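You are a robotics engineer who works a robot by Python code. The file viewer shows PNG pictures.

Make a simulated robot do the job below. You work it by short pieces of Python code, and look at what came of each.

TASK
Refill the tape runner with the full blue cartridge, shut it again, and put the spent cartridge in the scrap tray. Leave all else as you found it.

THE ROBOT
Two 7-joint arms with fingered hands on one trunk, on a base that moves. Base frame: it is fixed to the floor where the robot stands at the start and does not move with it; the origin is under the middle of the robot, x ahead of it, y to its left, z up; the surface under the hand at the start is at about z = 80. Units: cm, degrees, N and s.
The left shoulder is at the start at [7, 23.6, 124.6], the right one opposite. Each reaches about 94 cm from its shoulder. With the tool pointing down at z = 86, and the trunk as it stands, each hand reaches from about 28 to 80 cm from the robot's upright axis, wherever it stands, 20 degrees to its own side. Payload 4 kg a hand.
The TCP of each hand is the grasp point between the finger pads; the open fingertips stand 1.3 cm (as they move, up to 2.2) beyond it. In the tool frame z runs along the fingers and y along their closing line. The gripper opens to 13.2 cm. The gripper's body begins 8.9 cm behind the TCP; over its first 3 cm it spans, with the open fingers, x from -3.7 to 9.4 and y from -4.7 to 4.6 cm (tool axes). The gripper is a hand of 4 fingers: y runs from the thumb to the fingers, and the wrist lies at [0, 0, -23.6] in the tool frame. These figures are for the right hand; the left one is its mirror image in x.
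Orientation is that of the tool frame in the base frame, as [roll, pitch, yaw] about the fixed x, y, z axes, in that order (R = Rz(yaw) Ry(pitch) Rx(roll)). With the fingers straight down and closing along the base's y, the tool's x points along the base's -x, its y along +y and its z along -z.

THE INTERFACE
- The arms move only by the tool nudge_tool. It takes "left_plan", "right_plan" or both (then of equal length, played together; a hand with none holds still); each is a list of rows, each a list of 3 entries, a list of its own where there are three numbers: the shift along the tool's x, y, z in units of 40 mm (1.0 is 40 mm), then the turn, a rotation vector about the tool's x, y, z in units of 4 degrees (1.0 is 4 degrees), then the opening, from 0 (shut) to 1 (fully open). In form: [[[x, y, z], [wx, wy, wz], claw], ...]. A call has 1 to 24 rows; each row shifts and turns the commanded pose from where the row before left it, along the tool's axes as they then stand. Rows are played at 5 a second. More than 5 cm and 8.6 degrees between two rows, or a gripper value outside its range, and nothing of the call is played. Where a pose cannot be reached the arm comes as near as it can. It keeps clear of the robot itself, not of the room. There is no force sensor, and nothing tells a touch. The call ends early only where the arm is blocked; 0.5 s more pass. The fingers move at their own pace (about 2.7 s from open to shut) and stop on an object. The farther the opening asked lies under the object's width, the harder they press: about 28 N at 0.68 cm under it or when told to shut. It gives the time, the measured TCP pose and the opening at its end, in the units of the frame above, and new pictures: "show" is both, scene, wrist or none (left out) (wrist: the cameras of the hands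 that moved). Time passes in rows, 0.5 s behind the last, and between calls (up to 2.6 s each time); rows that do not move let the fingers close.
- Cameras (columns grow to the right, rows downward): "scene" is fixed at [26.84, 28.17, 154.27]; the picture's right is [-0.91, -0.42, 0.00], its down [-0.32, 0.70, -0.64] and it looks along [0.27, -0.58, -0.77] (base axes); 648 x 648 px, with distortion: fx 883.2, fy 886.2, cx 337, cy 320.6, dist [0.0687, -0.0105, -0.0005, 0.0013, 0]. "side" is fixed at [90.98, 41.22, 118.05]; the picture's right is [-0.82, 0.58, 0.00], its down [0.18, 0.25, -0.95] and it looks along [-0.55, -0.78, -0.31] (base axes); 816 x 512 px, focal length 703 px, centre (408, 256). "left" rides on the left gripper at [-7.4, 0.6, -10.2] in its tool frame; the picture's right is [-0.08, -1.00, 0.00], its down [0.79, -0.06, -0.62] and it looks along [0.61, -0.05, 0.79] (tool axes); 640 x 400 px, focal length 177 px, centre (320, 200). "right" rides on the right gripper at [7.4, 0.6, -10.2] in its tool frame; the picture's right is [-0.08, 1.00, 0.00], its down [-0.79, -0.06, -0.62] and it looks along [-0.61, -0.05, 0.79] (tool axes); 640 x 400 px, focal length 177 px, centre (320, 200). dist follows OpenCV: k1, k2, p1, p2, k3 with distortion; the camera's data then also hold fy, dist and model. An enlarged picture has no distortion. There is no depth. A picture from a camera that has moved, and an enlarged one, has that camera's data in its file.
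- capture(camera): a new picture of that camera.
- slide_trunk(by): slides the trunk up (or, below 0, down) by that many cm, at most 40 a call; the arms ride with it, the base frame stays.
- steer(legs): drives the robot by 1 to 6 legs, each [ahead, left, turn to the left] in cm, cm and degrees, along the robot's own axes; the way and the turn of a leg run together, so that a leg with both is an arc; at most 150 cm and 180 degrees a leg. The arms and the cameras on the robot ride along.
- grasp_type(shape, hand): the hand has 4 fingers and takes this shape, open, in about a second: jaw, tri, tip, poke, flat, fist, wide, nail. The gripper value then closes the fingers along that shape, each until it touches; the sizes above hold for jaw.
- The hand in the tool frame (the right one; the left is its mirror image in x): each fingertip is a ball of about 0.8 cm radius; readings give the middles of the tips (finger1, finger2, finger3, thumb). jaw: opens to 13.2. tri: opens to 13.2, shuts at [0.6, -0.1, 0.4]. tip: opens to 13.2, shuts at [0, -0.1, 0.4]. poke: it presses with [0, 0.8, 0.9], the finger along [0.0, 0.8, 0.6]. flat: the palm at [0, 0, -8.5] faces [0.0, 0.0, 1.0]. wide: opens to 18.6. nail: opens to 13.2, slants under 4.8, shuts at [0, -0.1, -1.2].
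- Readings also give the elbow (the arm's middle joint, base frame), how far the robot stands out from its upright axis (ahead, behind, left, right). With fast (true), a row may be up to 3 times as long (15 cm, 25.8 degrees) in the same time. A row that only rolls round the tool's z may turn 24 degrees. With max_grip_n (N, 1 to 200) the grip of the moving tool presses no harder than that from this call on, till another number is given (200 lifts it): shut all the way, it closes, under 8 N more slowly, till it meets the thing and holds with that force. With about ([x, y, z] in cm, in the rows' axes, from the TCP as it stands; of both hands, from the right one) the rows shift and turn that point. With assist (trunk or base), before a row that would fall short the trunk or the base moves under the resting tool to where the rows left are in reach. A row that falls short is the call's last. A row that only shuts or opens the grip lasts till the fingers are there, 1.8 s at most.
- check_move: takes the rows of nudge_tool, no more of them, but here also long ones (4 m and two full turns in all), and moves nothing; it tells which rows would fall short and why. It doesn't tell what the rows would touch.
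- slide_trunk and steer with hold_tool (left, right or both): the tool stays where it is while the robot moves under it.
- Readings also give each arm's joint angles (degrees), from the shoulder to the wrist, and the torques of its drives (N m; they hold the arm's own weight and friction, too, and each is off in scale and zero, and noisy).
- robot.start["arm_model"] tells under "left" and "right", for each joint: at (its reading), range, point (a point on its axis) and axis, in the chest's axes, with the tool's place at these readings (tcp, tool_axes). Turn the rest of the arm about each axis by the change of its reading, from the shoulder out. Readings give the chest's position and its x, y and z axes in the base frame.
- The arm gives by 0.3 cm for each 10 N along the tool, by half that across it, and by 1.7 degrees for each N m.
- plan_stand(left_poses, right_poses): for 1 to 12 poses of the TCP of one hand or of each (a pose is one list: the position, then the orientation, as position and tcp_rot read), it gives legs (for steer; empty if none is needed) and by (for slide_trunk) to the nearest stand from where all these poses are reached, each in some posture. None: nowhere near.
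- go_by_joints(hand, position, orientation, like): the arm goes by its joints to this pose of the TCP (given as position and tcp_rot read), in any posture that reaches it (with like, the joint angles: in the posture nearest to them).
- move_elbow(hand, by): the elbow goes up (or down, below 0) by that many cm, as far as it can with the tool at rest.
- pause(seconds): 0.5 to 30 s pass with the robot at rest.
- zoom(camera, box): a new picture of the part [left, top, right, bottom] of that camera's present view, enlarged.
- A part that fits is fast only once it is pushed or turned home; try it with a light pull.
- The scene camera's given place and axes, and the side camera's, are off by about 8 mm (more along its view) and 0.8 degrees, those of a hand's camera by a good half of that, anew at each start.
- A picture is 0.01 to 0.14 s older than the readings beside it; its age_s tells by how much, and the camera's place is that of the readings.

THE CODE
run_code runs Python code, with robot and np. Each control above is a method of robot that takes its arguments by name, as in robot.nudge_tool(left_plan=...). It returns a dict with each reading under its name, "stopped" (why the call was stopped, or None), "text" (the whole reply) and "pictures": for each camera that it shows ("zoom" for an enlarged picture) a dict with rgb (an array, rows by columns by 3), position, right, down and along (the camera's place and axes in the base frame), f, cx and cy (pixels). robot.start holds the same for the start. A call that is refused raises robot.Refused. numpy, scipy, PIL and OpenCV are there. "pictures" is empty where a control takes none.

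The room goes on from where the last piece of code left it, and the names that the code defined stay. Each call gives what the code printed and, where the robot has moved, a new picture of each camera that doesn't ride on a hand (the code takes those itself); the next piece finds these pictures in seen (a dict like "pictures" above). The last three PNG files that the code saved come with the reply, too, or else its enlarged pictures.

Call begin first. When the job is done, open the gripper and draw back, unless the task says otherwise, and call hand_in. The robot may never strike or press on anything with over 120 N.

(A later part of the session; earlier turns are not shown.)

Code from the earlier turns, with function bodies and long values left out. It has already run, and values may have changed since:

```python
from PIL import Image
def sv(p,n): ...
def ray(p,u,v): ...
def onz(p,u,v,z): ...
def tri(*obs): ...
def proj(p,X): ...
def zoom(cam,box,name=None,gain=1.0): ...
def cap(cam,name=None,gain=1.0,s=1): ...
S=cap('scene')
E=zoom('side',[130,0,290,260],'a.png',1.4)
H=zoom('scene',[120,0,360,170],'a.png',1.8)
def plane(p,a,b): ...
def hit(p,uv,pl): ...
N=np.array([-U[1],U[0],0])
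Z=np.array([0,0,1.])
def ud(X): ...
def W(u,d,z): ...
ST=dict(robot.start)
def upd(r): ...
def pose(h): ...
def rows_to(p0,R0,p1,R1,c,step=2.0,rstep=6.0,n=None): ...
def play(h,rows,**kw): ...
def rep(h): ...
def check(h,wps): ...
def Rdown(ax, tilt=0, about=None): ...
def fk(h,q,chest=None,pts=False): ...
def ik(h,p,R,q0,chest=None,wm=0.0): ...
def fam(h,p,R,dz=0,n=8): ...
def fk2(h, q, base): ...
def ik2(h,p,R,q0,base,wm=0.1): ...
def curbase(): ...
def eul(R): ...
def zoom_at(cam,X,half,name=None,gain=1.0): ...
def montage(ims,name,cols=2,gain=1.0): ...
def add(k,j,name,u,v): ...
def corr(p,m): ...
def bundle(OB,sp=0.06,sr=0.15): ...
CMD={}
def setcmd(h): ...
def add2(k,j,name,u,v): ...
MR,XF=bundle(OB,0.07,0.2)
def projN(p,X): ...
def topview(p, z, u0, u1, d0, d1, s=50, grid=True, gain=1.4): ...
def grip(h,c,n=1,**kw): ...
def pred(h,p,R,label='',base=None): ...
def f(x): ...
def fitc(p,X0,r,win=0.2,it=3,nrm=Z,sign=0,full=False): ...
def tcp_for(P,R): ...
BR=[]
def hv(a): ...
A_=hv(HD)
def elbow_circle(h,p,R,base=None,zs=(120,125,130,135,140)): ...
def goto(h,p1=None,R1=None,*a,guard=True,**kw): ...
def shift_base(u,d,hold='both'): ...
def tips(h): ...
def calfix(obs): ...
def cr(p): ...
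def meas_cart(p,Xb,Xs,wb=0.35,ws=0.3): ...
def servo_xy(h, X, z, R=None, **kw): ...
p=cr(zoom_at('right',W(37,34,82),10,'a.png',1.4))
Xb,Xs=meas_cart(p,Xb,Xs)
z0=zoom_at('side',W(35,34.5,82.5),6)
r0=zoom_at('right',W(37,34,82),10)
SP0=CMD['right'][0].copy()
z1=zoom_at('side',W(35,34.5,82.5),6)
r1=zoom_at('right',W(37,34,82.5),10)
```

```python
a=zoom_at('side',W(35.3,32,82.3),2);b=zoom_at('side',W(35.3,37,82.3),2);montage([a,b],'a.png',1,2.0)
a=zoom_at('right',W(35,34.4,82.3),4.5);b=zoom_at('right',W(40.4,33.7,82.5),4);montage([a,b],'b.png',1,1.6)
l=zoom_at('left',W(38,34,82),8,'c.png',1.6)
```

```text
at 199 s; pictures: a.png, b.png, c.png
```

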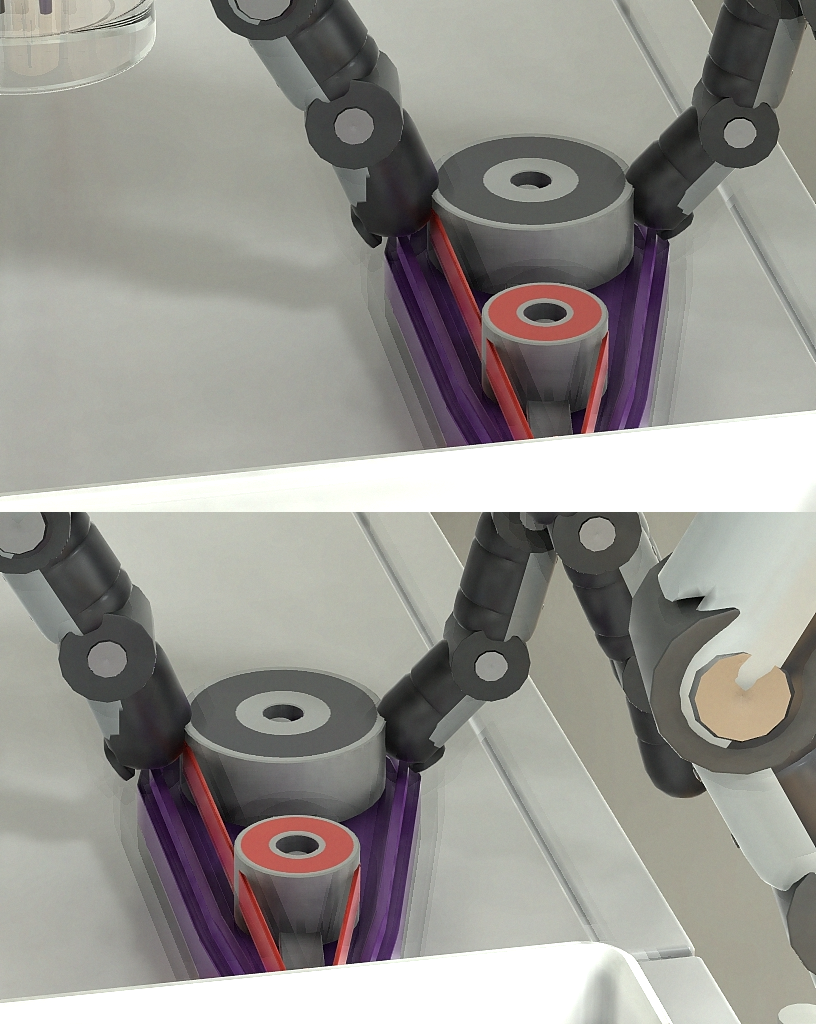

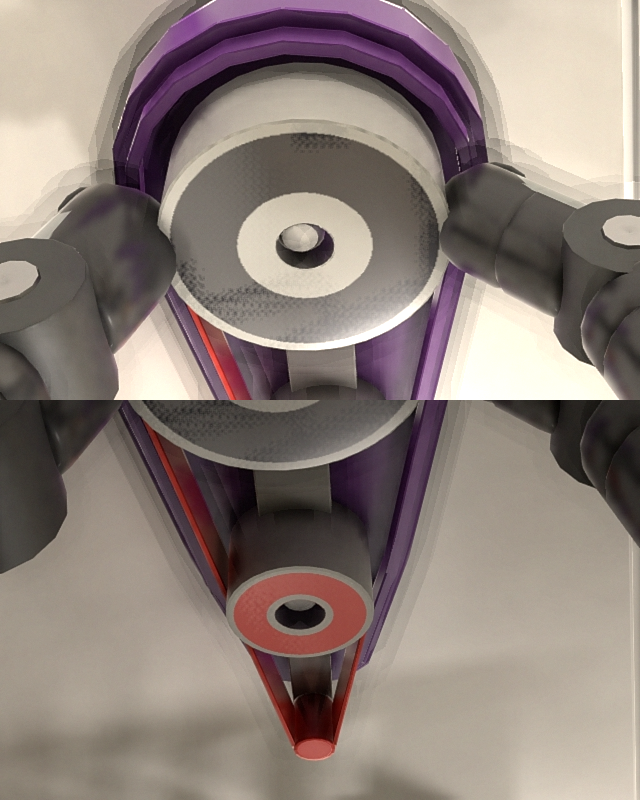

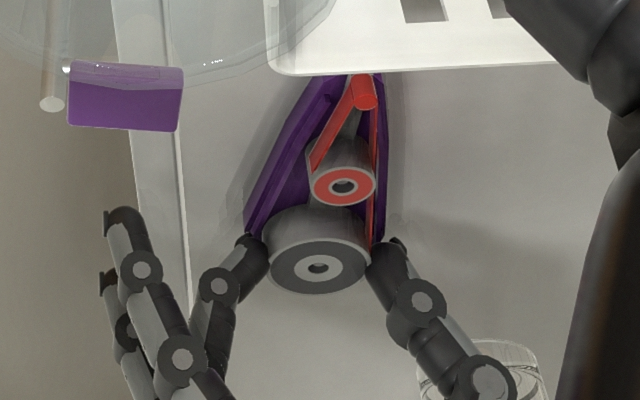

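```python
upd(robot.pause(seconds=3))
z0=zoom_at('side',W(35,34.5,82.5),6)
goto('right',SP0+1.1*Z,step=0.15,hold=2)
z1=zoom_at('side',W(35,34.5,82.5),6)
montage([z0,z1],'a.png',1,1.7)
a=zoom_at('right',W(36,34.4,83),7,'b.png',1.4)
s_=zoom_at('scene',W(39,34,81.5),8,'c.png',1.7)
```

```text
right t 203.0 pos [ 47.17 -20.46  83.79] ud [35.21 34.34 83.79] rot [-179.7    0.  -121.8] w 3.6 q [  91.3   30.6 -122.6  100.4  -58.1   -4.9  -14.2] elbow ud [ 13.6   45.08 130.42]
    err [0.27 0.01 0.09] 0.4 deg
at 203 s; pictures: scene, side, a.png, b.png, c.png
```

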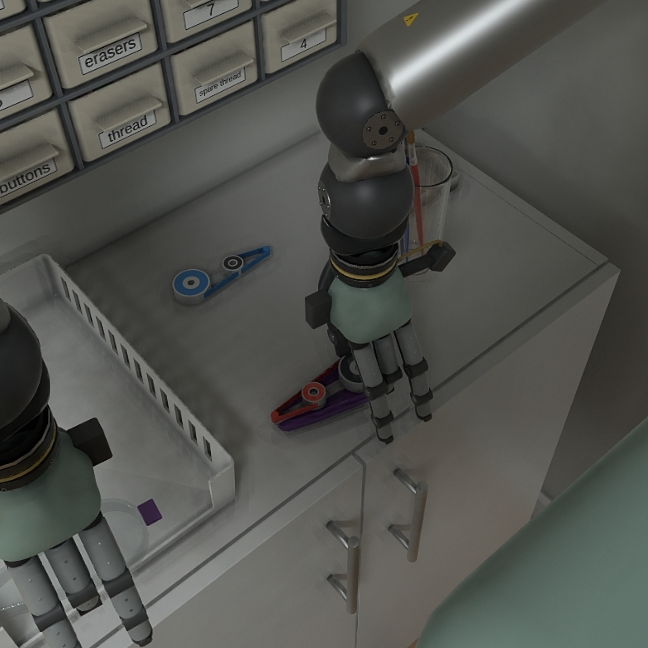

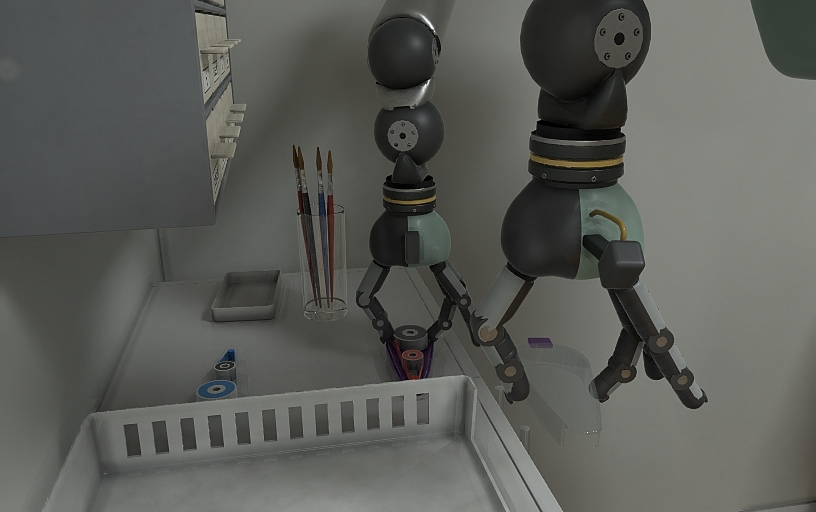

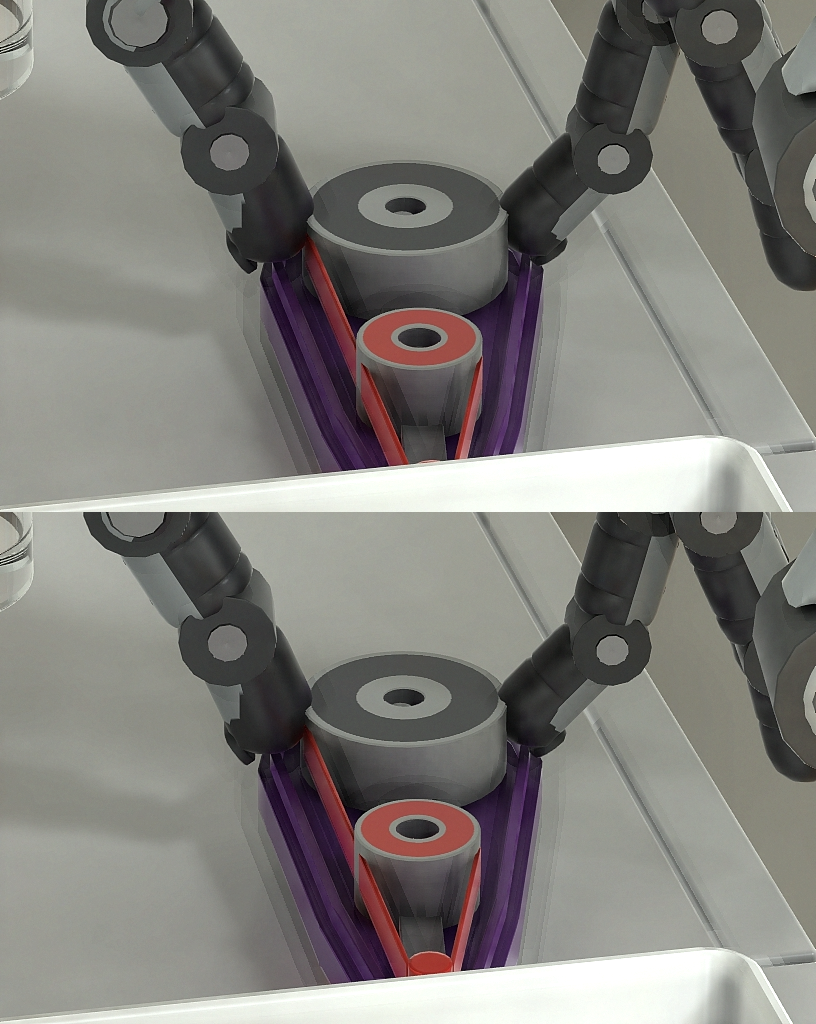

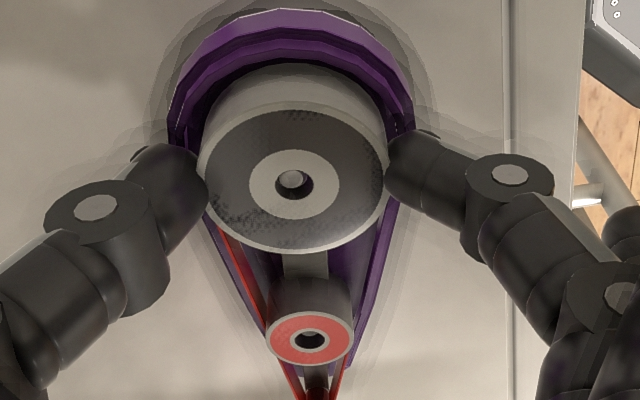

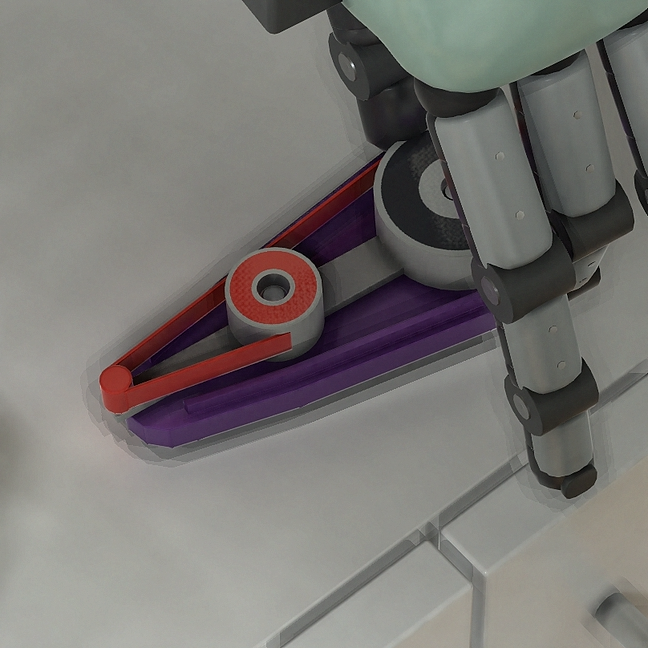

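```python
goto('right',SP0+0.0*Z,step=0.15,hold=1)
grip('right',0.42,3)
goto('right',SP0+0.33*Z,step=0.15,hold=1)
p=cr(zoom_at('right',W(37,34,82),10))
Xb,_=meas_cart(p,Xb,Xs)
servo_xy('right',Xb,SP0[2]+0.33,step=0.1,hold=1)
za=zoom_at('side',W(35,34.5,82.5),6)
grip('right',0.0,5,max_grip_n=8)
z0=zoom_at('side',W(35,34.5,82.5),6)
SP0=CMD['right'][0].copy()
goto('right',SP0+0.7*Z,step=0.15,hold=1)
z1=zoom_at('side',W(35,34.5,82.5),6)
montage([za,z0,z1],'a.png',1,1.7)
a=zoom_at('right',W(36,34.4,83),7,'b.png',1.4)
s_=zoom_at('scene',W(39,34,81.5),8,'c.png',1.7)
```

```text
right t 204.9 pos [ 47.11 -20.53  82.56] ud [35.12 34.37 82.56] rot [-179.7    0.  -121.8] w 3.62 q [  90.    30.2 -122.9   99.1  -57.2   -5.5  -15. ] elbow ud [ 13.93  45.07 129.88]
    err [ 0.18  0.04 -0.04] 0.4 deg
right c 0.420 w 5.45 [[2.36, 10.21, -1.23], [0.02, 3.52, 0.56], [-2.28, 10.33, -1.17], [0.0, -3.73, 0.43]]
right t 207.6 pos [ 47.17 -20.4   82.96] ud [35.26 34.37 82.96] rot [-179.7    0.  -121.8] w 5.45 q [  90.3   30.4 -122.8   99.5  -57.5   -5.3  -14.8] elbow ud [ 13.8   44.78 129.62]
    err [0.32 0.04 0.03] 0.4 deg
big [35.28 34.32 82.48] [0.95 0.99] [1.89 1.  ] small [40.59 33.56 82.46] [1.05 0.91] len 5.357 hd 57.75
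right t 208.1 pos [ 47.18 -20.4   82.96] ud [35.27 34.36 82.96] rot [-179.7    0.  -121.8] w 5.45 q [  90.3   30.4 -122.8   99.5  -57.5   -5.4  -14.8] elbow ud [ 13.85  44.89 129.93]
    err [ 0.29 -0.01  0.03] 0.4 deg
right c 0.000 w 3.61 [[2.27, 8.19, 0.18], [-0.01, 2.53, 0.47], [-2.37, 8.16, 0.2], [-0.02, -2.92, 0.36]]
right t 211.5 pos [ 46.89 -20.49  83.63] ud [35.07 34.58 83.63] rot [-179.7    0.  -121.8] w 3.6 q [  91.    30.8 -122.4  100.4  -58.2   -5.2  -14.4] elbow ud [ 13.66  45.13 130.4 ]
    err [0.09 0.22 0.  ] 0.4 deg
at 212 s; pictures: scene, side, a.png, b.png, c.png
```

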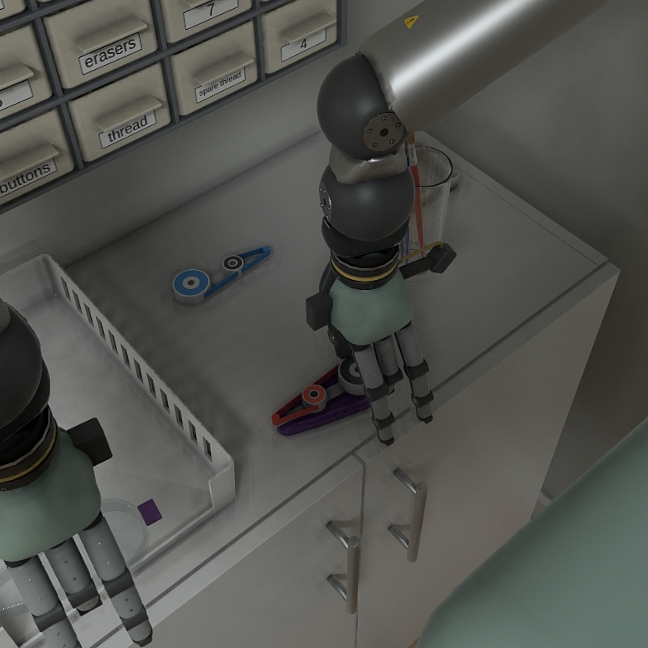

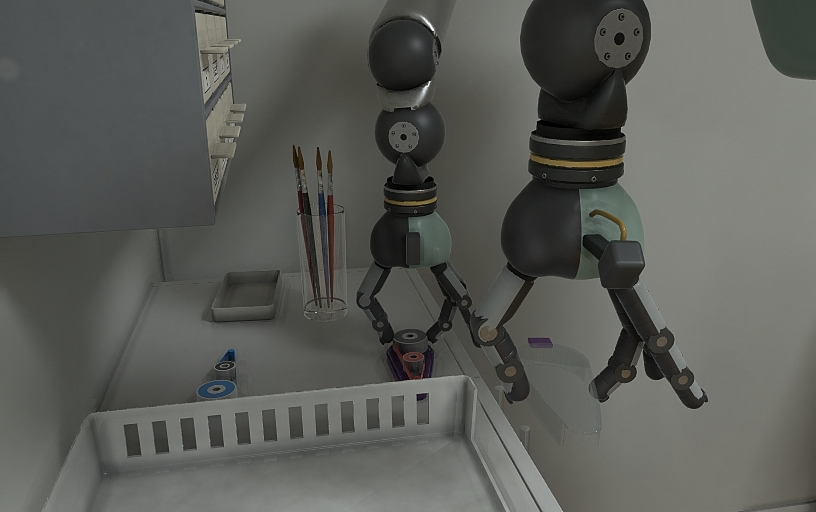

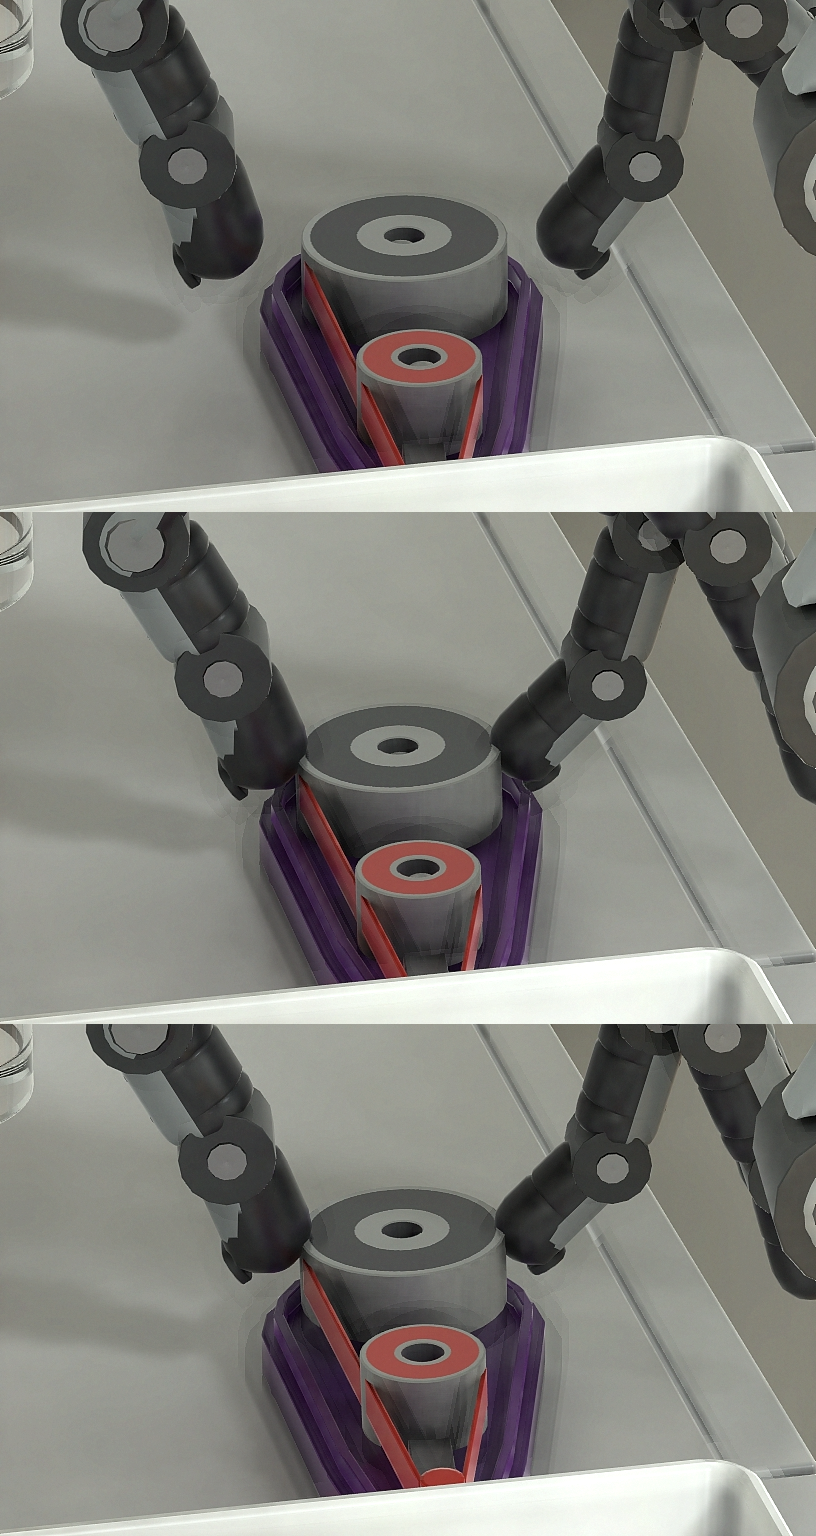

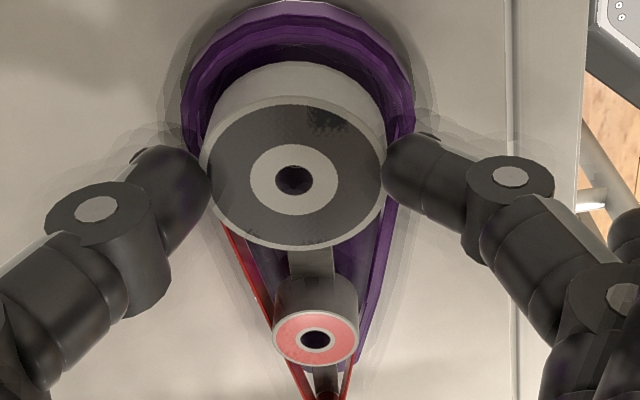

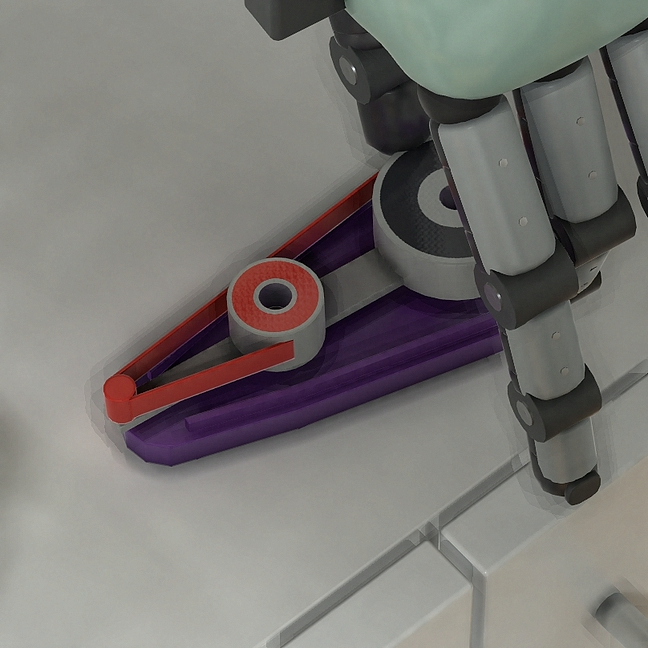

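```python
goto('right',SP0+2.4*Z,step=0.2,q=True)
goto('right',SP0+4.5*Z,step=0.7,hold=1)
s_=zoom_at('scene',W(39,34,82.5),9,'a.png',1.7)
z=zoom_at('side',W(37,34.5,84),8,'b.png',1.7)
for u,d,z_ in[(20,36.3,86),(20,36.3,82),(22,36.3,82)]: pred('right',W(u,d,z_),Rdown(250),(u,d,z_))
```

```text
right t 214.6 pos [ 47.05 -20.49  87.42] ud [35.13 34.44 87.42] rot [-179.7    0.  -121.8] w 3.6 q [  94.8   32.4 -120.4  104.   -61.8   -3.   -12.6] elbow ud [ 12.55  45.49 132.47]
    err [ 0.16  0.08 -0.01] 0.4 deg
(20, 36.3, 86) right [  87.   55. -113.  103.  -66.   -7.  -48.] err 0.00 m 18 elbow [  2.  54. 129.] j5 [ 19.  36. 117.] wrist [ 20.  36. 110.]
(20, 36.3, 82) right [  79.   54. -108.   99.  -64.  -10.  -51.] err 0.00 m 20 elbow [  2.  54. 126.] j5 [ 19.  35. 113.] wrist [ 20.  36. 106.]
(22, 36.3, 82) right [  79.   52. -109.  100.  -64.  -11.  -48.] err 0.00 m 20 elbow [  3.  53. 126.] j5 [ 21.  35. 113.] wrist [ 22.  36. 106.]
at 215 s; pictures: scene, side, a.png, b.png
```

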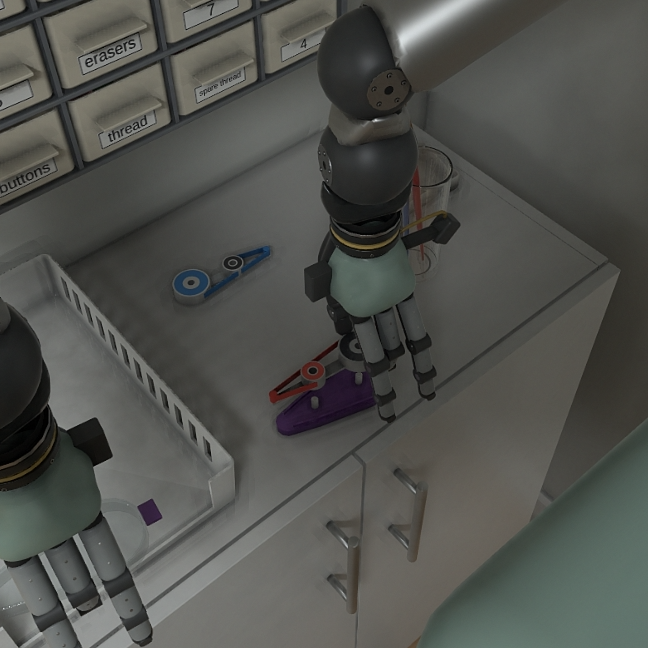

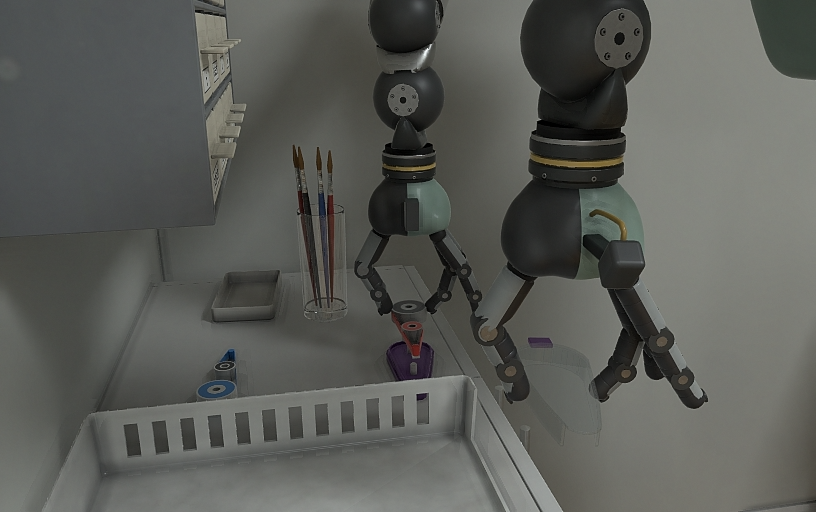

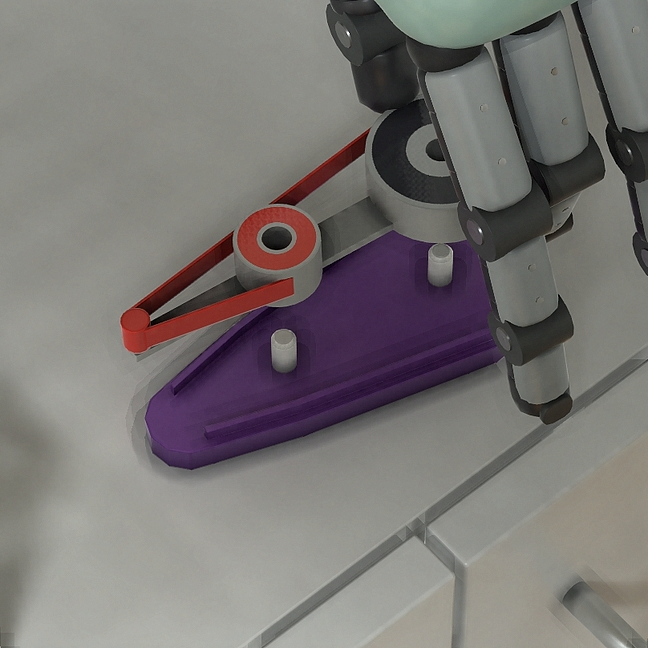

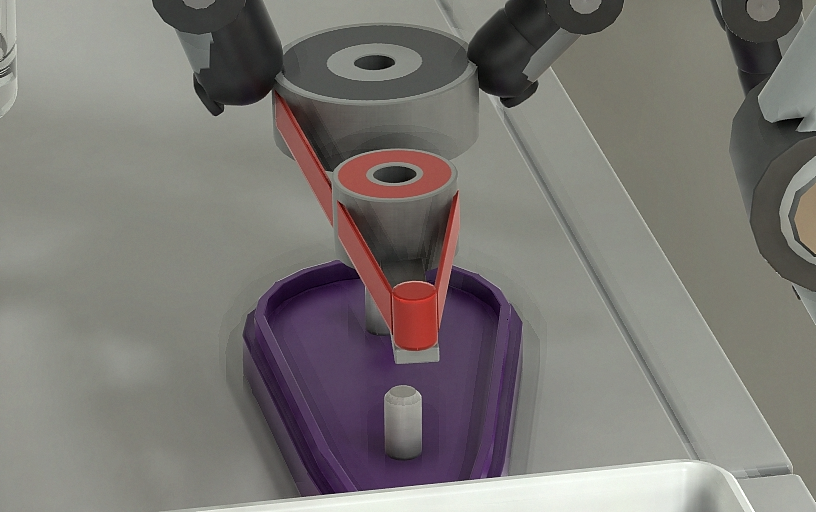

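```python
goto('right',W(28,36.5,87),Rdown(244),step=1.5,rstep=3,q=True)
goto('right',W(19.5,36.4,85),Rdown(244),step=1.5)
goto('right',W(19.5,36.4,82.6),step=0.7,q=True)
goto('right',W(19.5,36.4,82.02),step=0.2,hold=1)
a=zoom_at('right',W(21,36.4,81.5),9)
grip('right',0.41,3)
goto('right',W(19.5,36.5,86),step=1,hold=1)
b=cr(zoom_at('right',W(22,36.4,81.5),11));montage([a,b],'a.png',1,1.4)
SPb,SPs=meas_cart(b,W(19.5,36.3,81.57),W(24.85,36.1,81.57),0.45,0.4)
```

```text
right t 217.6 pos [ 38.72 -33.77  85.06] ud [19.61 36.64 85.06] rot [ 179.9    0.1 -115.9] w 3.6 q [  96.    54.7 -124.1  105.9  -60.8   -4.4  -39.3] elbow ud [  2.32  54.24 130.6 ]
    err [0.11 0.24 0.06] 0.2 deg
right t 219.8 pos [ 38.8  -33.97  82.17] ud [19.46 36.48 82.17] rot [-180.     0.1 -116. ] w 3.6 q [  92.    54.  -122.6  103.3  -59.4   -5.8  -40.9] elbow ud [  2.5   53.97 128.32]
    err [-0.04  0.08  0.15] 0.1 deg
right c 0.410 w 5.22 [[2.37, 10.28, -1.24], [0.03, 3.41, 0.54], [-2.26, 10.2, -1.19], [0.01, -3.6, 0.41]]
right t 222.8 pos [ 38.75 -33.94  86.12] ud [19.47 36.54 86.12] rot [-180.     0.1 -115.9] w 5.26 q [  94.8   56.  -120.6  106.3  -63.6   -4.7  -39.8] elbow ud [  1.68  55.1  130.42]
    err [-0.03  0.04  0.12] 0.1 deg
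big [19.54 36.3  81.57] [0.94 1.  ] [1.87 1.  ] small [24.84 36.2  81.57] [1.04 0.99] len 5.293 hd 64.93
at 223 s; pictures: scene, side, a.png
```

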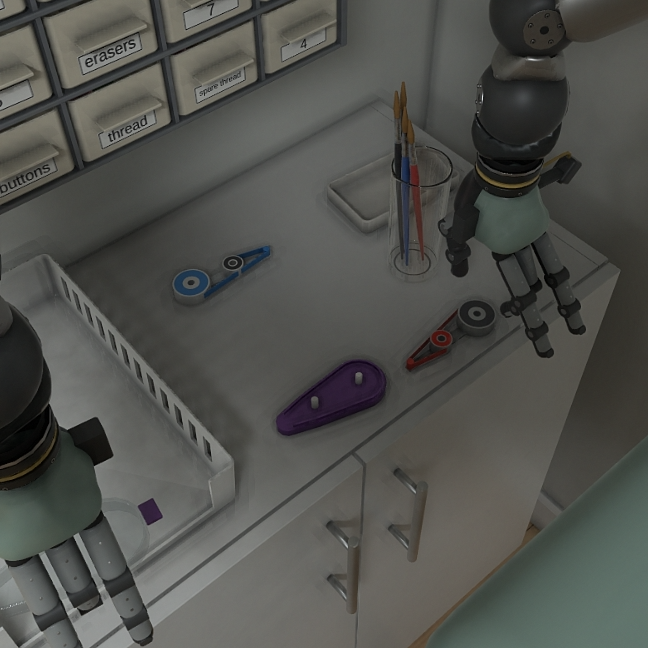

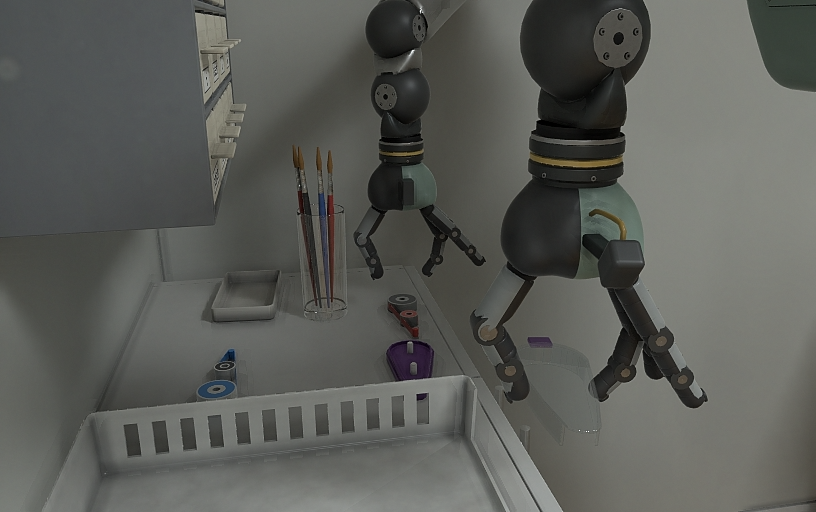

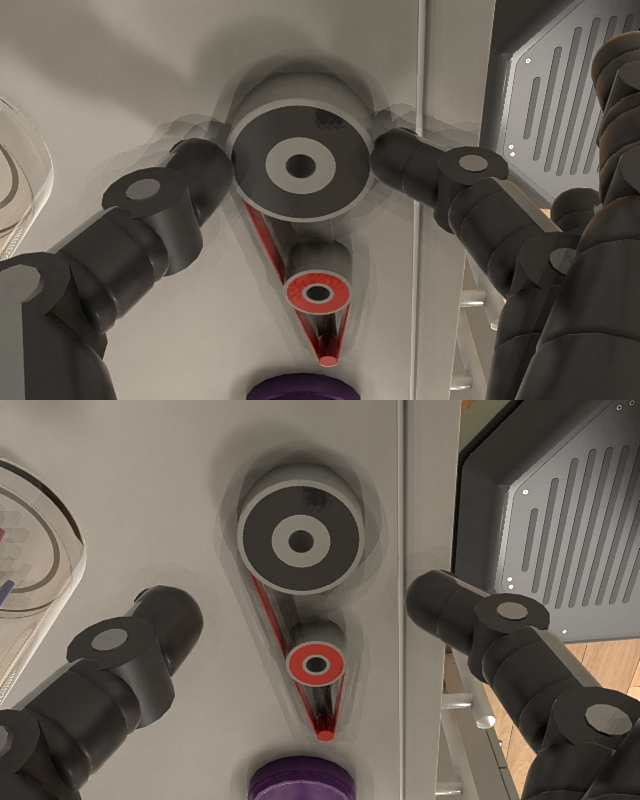

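```python
Sx=cap('scene');Sx['cam']='scene';Sd=cap('side');Sd['cam']='side';E['cam']='side';S['cam']='scene'
c1=tri((cr(Sx),233,460),(cr(Sd),470,377))[0];c2=tri((cr(Sx),48,254),(cr(Sd),92,413))[0];print('letter tray wall',ud(c1),ud(c2))
pl=plane(cr(S),(345,44),(135,147));near=hit(cr(E),(417,443),pl);print('cab near',ud(near),'far',ud(hit(cr(S),(345,44),(near,Z))))
H['cam']='scene';print('handle',ud(tri((cr(H),584,100),(cr(E),478,206))[0]),ud(tri((cr(H),359,208),(cr(E),473,225))[0]))
def boxd(X,lo,hi):
    x=ud(X);return float(np.linalg.norm(np.maximum(0,np.maximum(np.array(lo)-x,x-np.array(hi)))))
def segd(X,a,b):
    t=np.clip((X-a)@(b-a)/((b-a)@(b-a)),0,1);return float(np.linalg.norm(X-a-t*(b-a)))
def spheres(h,p,R,q=None,base=None):
    base=base or curbase()
    if q is None: q=ik2(h,p,R,ST[h+'_joint angles'],base)[0]
    P=fk2(h,q,base)[2];sg=1 if h=='right' else -1
    L=[('palm',p+R@[0,0,-11.5],4.9),('palm2',p+R@[0,0,-14],4.7),('cuff',p+R@[0,0,-18],3.6),('wrist',p+R@[0,0,-23.6],4.3),('j5',P[4],4.3),
       ('cam',p+R@[sg*8,0.6,-10.5],2.2),('cable',p+R@[sg*6.5,0.6,-13.5],1.5),('box',p+R@[-sg*5,0,-13.5],2.0),('thumb',p+R@[0,-4.8,-4.5],1.3),('fing',p+R@[0,4.8,-4.5],1.3),
       ('sp1',p+R@[2.3,10.2,-1.2],1.1),('sp2',p+R@[-2.3,10.2,-1.2],1.1),('sp3',p+R@[2.3,7,-4.5],1.2),('sp4',p+R@[-2.3,7,-4.5],1.2)]
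    L+=[('fore%d'%i,P[4]+(P[3]-P[4])*i/6,4.6) for i in range(1,6)]+[('elbow',P[3],6.2)]
    return L,q
def clear(h,p,R,label='',q=None,base=None):
    L,q=spheres(h,p,R,q,base);out={}
    obs={'cab':lambda X:boxd(X,(20.3,-5,104.2),(61,16.2,160)),'handles':lambda X:boxd(X,(22,0,107),(60,18.2,160)),
         'brush':lambda X:min(segd(X,b,W(19,25.8,84))-0.4 for b in BR),
         'glass':lambda X:float(np.hypot(max(0,np.linalg.norm(ud(X)[:2]-[19.1,25.8])-3.3),max(0,X[2]-95.3))),
         'ltray':lambda X:boxd(X,(51.5,0,70),(80,38,86.8)),'wall':lambda X:ud(X)[0]+10,'back':lambda X:ud(X)[1]}
    for k,fn in obs.items(): out[k]=min((round(fn(X)-r,1),n_) for n_,X,r in L)
    print(label,np.round(q),{k:(float(v[0]),v[1]) for k,v in out.items() if v[0]<6})
def Rt(ax,t): return Rdown(ax,t,hv(ax+90))
print(Rt(183,30)[:,2]@N)
for ax,t in[(183,30),(183,35),(190,33),(176,30)]:
    R=Rt(ax,t)
    for z_ in(81.5,84): clear('right',tcp_for(W(40.58,12.46,z_),R),R,(ax,t,z_))
```

```text
letter tray wall [52.15 36.59 86.53] [51.77  3.21 86.38]
cab near [ 62.15  15.96 105.31] far [ 21.54  16.24 105.31]
handle [ 23.51  17.25 109.14] [ 33.19  17.27 109.16]
-0.44539820027611166
(183, 30, 81.5) [ 62.  28. -79.  69. -45. -23.  -4.] {'cab': (3.0, 'wrist'), 'handles': (2.5, 'wrist'), 'brush': (3.5, 'fore1'), 'ltray': (0.1, 'sp2')}
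(183, 30, 84) [ 65.  29. -81.  72. -47. -22.   0.] {'cab': (2.6, 'cuff'), 'handles': (1.2, 'wrist'), 'brush': (5.4, 'fore1'), 'ltray': (0.1, 'sp2')}
(183, 35, 81.5) [ 58.  31. -78.  73. -38. -24.  -7.] {'cab': (4.8, 'wrist'), 'handles': (4.5, 'wrist'), 'brush': (2.4, 'fore1'), 'ltray': (0.2, 'sp2')}
(183, 35, 84) [ 60.  32. -77.  76. -41. -25.  -5.] {'cab': (3.9, 'box'), 'handles': (3.1, 'wrist'), 'brush': (3.8, 'fore1'), 'ltray': (0.2, 'sp2')}
(190, 33, 81.5) [ 61.  30. -80.  69. -41. -18. -12.] {'cab': (3.3, 'wrist'), 'handles': (3.1, 'wrist'), 'brush': (2.1, 'fore1'), 'ltray': (0.7, 'sp2')}
(190, 33, 84) [ 62.  31. -78.  72. -44. -19. -10.] {'cab': (2.9, 'wrist'), 'handles': (1.6, 'wrist'), 'brush': (3.8, 'fore1'), 'ltray': (0.7, 'sp2')}
(176, 30, 81.5) [ 59.  27. -76.  70. -46. -29.   1.] {'cab': (3.5, 'wrist'), 'handles': (3.0, 'wrist'), 'brush': (4.0, 'fore1'), 'ltray': (-0.2, 'sp2')}
(176, 30, 84) [ 64.  28. -80.  73. -48. -28.   7.] {'cab': (2.9, 'cuff'), 'handles': (1.7, 'wrist'), 'brush': (5.9, 'fore1'), 'ltray': (-0.2, 'sp2')}
at 223 s; pictures: none, as the robot has not moved
```

```python
RB=Rt(188,33)
wp=[(W(34,36.5,89),Rdown(215)),(W(43,32,89),Rt(188,20)),(W(41,24,86),RB),(W(40.3,17,84.3),RB),(tcp_for(W(40.58,12.46,83.3),RB),RB),(tcp_for(W(40.58,12.46,81.6),RB),RB)]
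for p_,R_ in wp: clear('right',p_,R_,np.round(ud(p_)))
check('right',wp)
for p_,R_ in wp[:3]: goto('right',p_,R_,step=1.5,rstep=4,c=0.42)
L,q=spheres('right',*pose('right'),q=ST['right_joint angles']);clear('right',*pose('right'),'now',q=ST['right_joint angles'])
p=cr(zoom_at('right',W(38,12.7,81.5),9,'a.png',1.4))
def meas_blue(p,Xb,Xs,wb=0.35,ws=0.25):
    a=fitc(p,Xb,0.945,wb,sign=-1);a2=fitc(p,a[0],1.885,0.1,sign=1);b=fitc(p,Xs,1.06,ws,sign=1)
    v=b[0]-a[0];print('big',ud(a[0]),np.round(a[1:],3),np.round(a2[1:],3),'small',ud(b[0]),np.round(b[1:],3),'len %.3f hd %.2f'%(np.linalg.norm(v[:2]),np.degrees(np.arctan2(v[1],v[0]))))
    return a[0],b[0]
Bb,Bs=meas_blue(p,XF['bb'],XF['bs'])
```

```text
[34. 36. 89.] [  97.   36. -118.  110.  -65.   -2.   12.] {}
[43. 32. 89.] [  84.   37. -104.  112.  -59.  -24.   37.] {'ltray': (2.1, 'sp1')}
[41. 24. 86.] [ 57.  44. -78. 102. -46. -32.   4.] {'ltray': (0.8, 'sp2')}
[40. 17. 84.] [ 60.  37. -79.  84. -44. -25.  -4.] {'cab': (4.8, 'box'), 'handles': (5.8, 'wrist'), 'brush': (4.4, 'j5'), 'ltray': (0.8, 'sp2')}
[41. 13. 84.] [ 61.  31. -78.  72. -43. -21.  -9.] {'cab': (3.1, 'wrist'), 'handles': (2.2, 'wrist'), 'brush': (3.3, 'fore1'), 'ltray': (0.6, 'sp2')}
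[41. 13. 82.] [ 61.  30. -80.  70. -41. -19. -10.] {'cab': (3.5, 'wrist'), 'handles': (3.2, 'wrist'), 'brush': (2.3, 'fore1'), 'ltray': (0.6, 'sp2')}
every row is in reach
right fingertips at the last pose, as now bent (base frame): [[65.2, -14.6, 81.6], [69.0, -20.9, 81.4], [69.0, -14.1, 84.1], [69.9, -27.9, 81.6]]
right t 225.4 pos [ 44.56 -20.56  89.16] ud [34.05 36.68 89.16] rot [-180.    -0.3 -144.7] w 5.38 q [  94.5   38.1 -112.7  111.   -70.3   -3.8   12.1] elbow ud [ 10.1   47.43 130.59]
    err [0.05 0.18 0.16] 0.4 deg
right t 227.8 pos [ 52.45 -14.08  88.99] ud [43.19 32.12 88.99] rot [ 180.    19.8 -172.3] w 5.38 q [  85.2   35.9 -107.2  112.3  -57.1  -24.2   38.4] elbow ud [ 11.04  46.92 127.62]
    err [ 0.19  0.12 -0.01] 0.4 deg
right t 229.5 pos [ 59.02 -19.26  85.99] ud [41.13 24.01 85.99] rot [-179.8   32.7 -172.1] w 5.38 q [  78.1   41.9 -108.2  102.9  -33.5  -26.9   15.4] elbow ud [  7.93  49.4  124.12]
    err [ 0.13  0.01 -0.01] 0.4 deg
now [  78.   42. -108.  103.  -34.  -27.   15.] {'ltray': (0.6, 'sp2')}
big [40.53 12.65 81.57] [0.82 0.38] [1.93 0.34] small [35.44 12.75 81.55] [1.06 0.84] len 5.089 hd -115.13
at 229 s; pictures: scene, side, a.png
```

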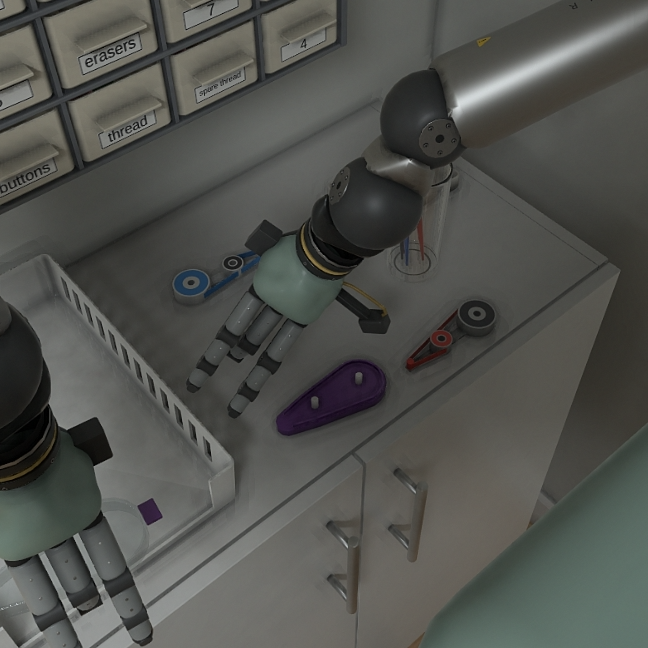

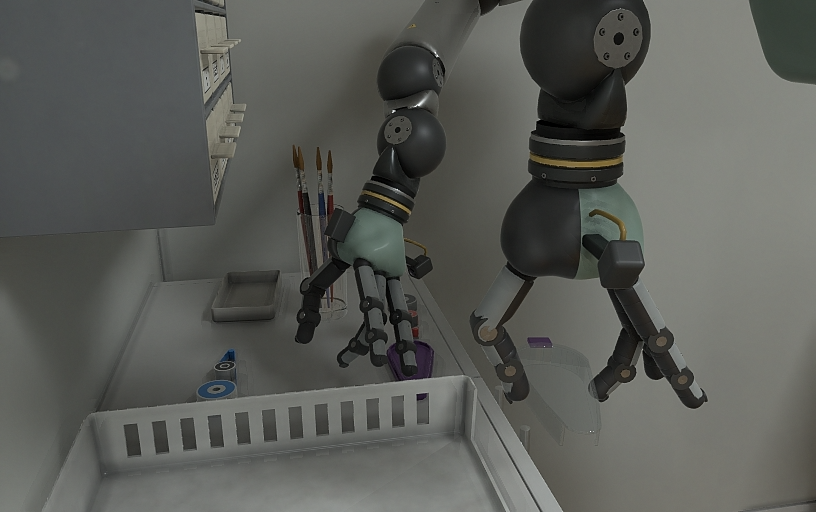

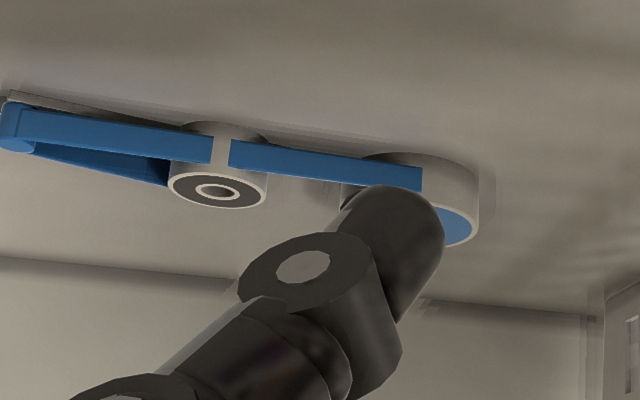

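```python
goto('right',W(40.3,17,84.3),RB,step=1.2);clear('right',*pose('right'),'now',q=ST['right_joint angles'])
goto('right',tcp_for(W(40.4,12.5,83.3),RB),RB,step=0.8,hold=1);clear('right',*pose('right'),'now',q=ST['right_joint angles'])
p=cr(zoom_at('right',W(39,12.7,81.5),8,'a.png',1.4))
Bb,Bs=meas_blue(p,XF['bb'],XF['bs']);print(tips('right'))
z=zoom_at('side',W(35,20,95),22,'b.png',1.5)
```

```text
right t 231.2 pos [ 65.18 -22.68  84.26] ud [40.51 16.99 84.26] rot [-179.8   32.7 -172.1] w 5.38 q [  77.3   35.7 -107.7   86.4  -31.5  -17.4   10.6] elbow ud [ 11.17  47.35 123.15]
    err [ 0.21 -0.01 -0.04] 0.4 deg
now [  77.   36. -108.   86.  -32.  -17.   11.] {'cab': (4.8, 'box'), 'handles': (5.8, 'wrist'), 'ltray': (0.5, 'sp2')}
right t 232.8 pos [ 68.78 -24.42  83.66] ud [40.39 12.99 83.66] rot [-179.8   32.7 -172.1] w 5.38 q [  77.8   30.7 -108.2   75.7  -31.2  -11.2    9.1] elbow ud [ 14.3   45.73 122.78]
    err [ 0.06  0.24 -0.03] 0.4 deg
now [  78.   31. -108.   76.  -31.  -11.    9.] {'cab': (3.4, 'wrist'), 'handles': (2.3, 'wrist'), 'brush': (5.6, 'j5'), 'ltray': (0.7, 'sp2')}
big [40.57 12.56 81.57] [0.91 0.37] [1.85 0.33] small [35.26 12.92 81.55] [1.09 0.38] len 5.318 hd -117.91
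[[47.72 20.67 83.39]
 [43.56 14.56 83.13]
 [49.73 17.3  85.85]
 [37.4  10.88 83.3 ]]
at 233 s; pictures: scene, side, a.png, b.png
```

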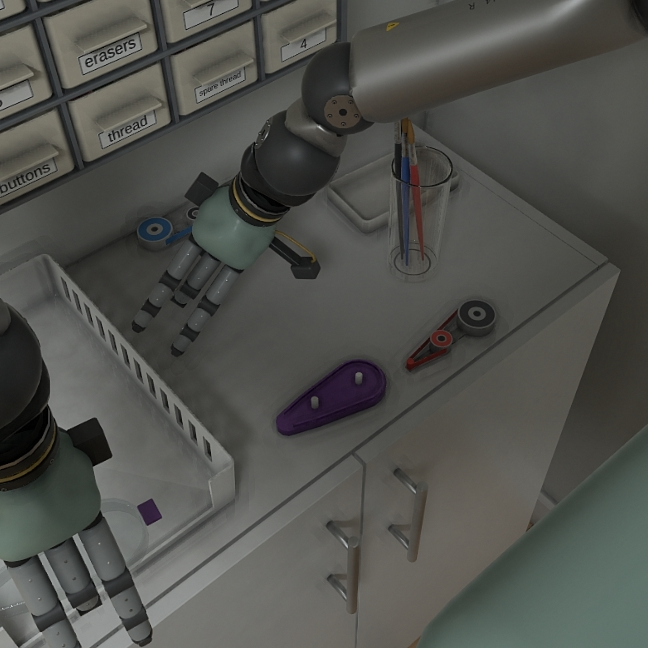

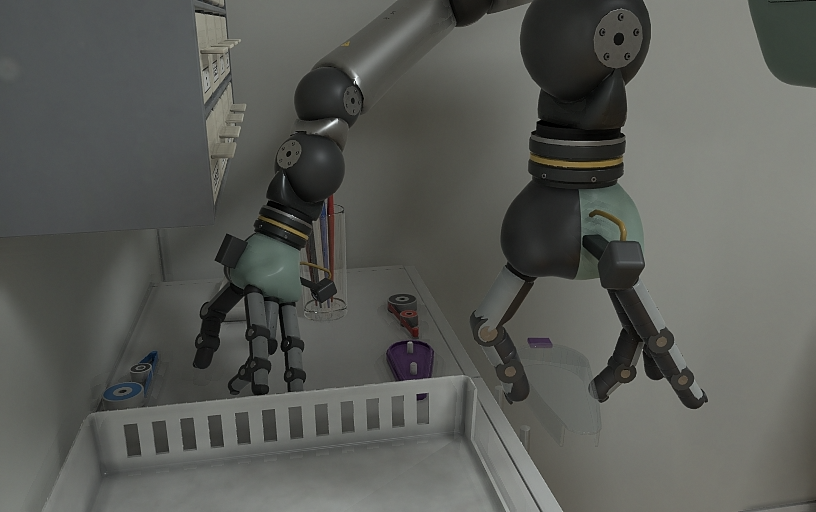

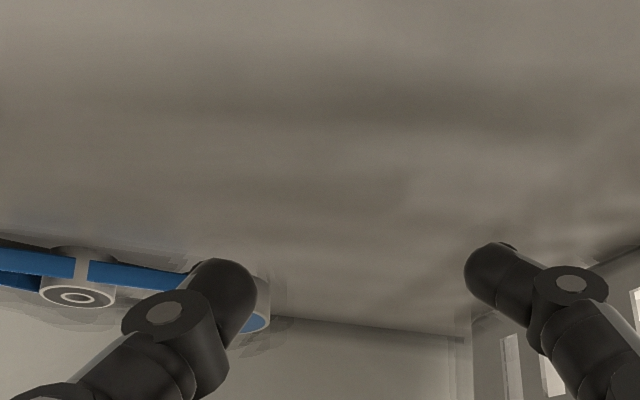

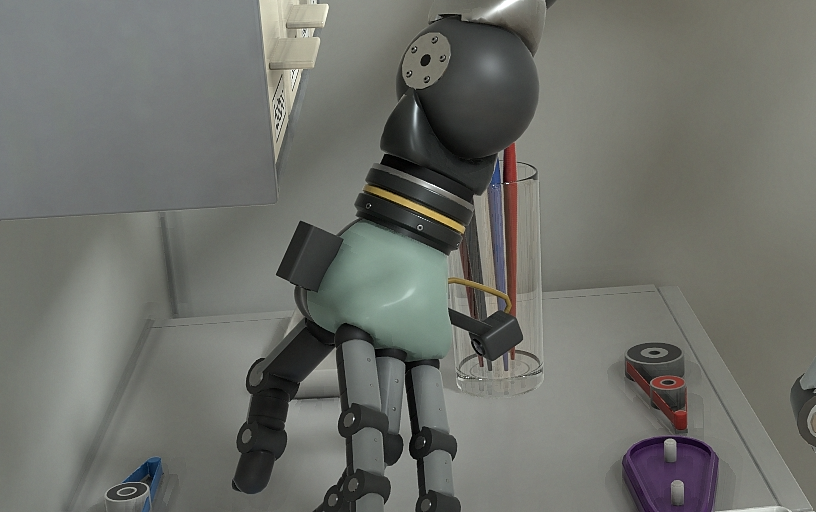

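```python
s_=zoom('scene',[120,180,240,270],'a.png',1.7);s_['cam']='scene'
d_=zoom('side',[80,330,200,420],'b.png',1.7);d_['cam']='side'
Sx2=cap('scene')
df=np.abs(Sx2['rgb'].astype(float)-Sx['rgb'].astype(float)).sum(2)
Image.fromarray(np.clip(df*3,0,255).astype('uint8')).save('c.png')
print(ud(onz(cr(Sx),155,230,81.57)),ud(onz(cr(Sd),123,390,81.57)))
```

```text
[39.06  2.94 81.57] [38.74  2.73 81.57]
at 233 s; pictures: a.png, b.png, c.png
```

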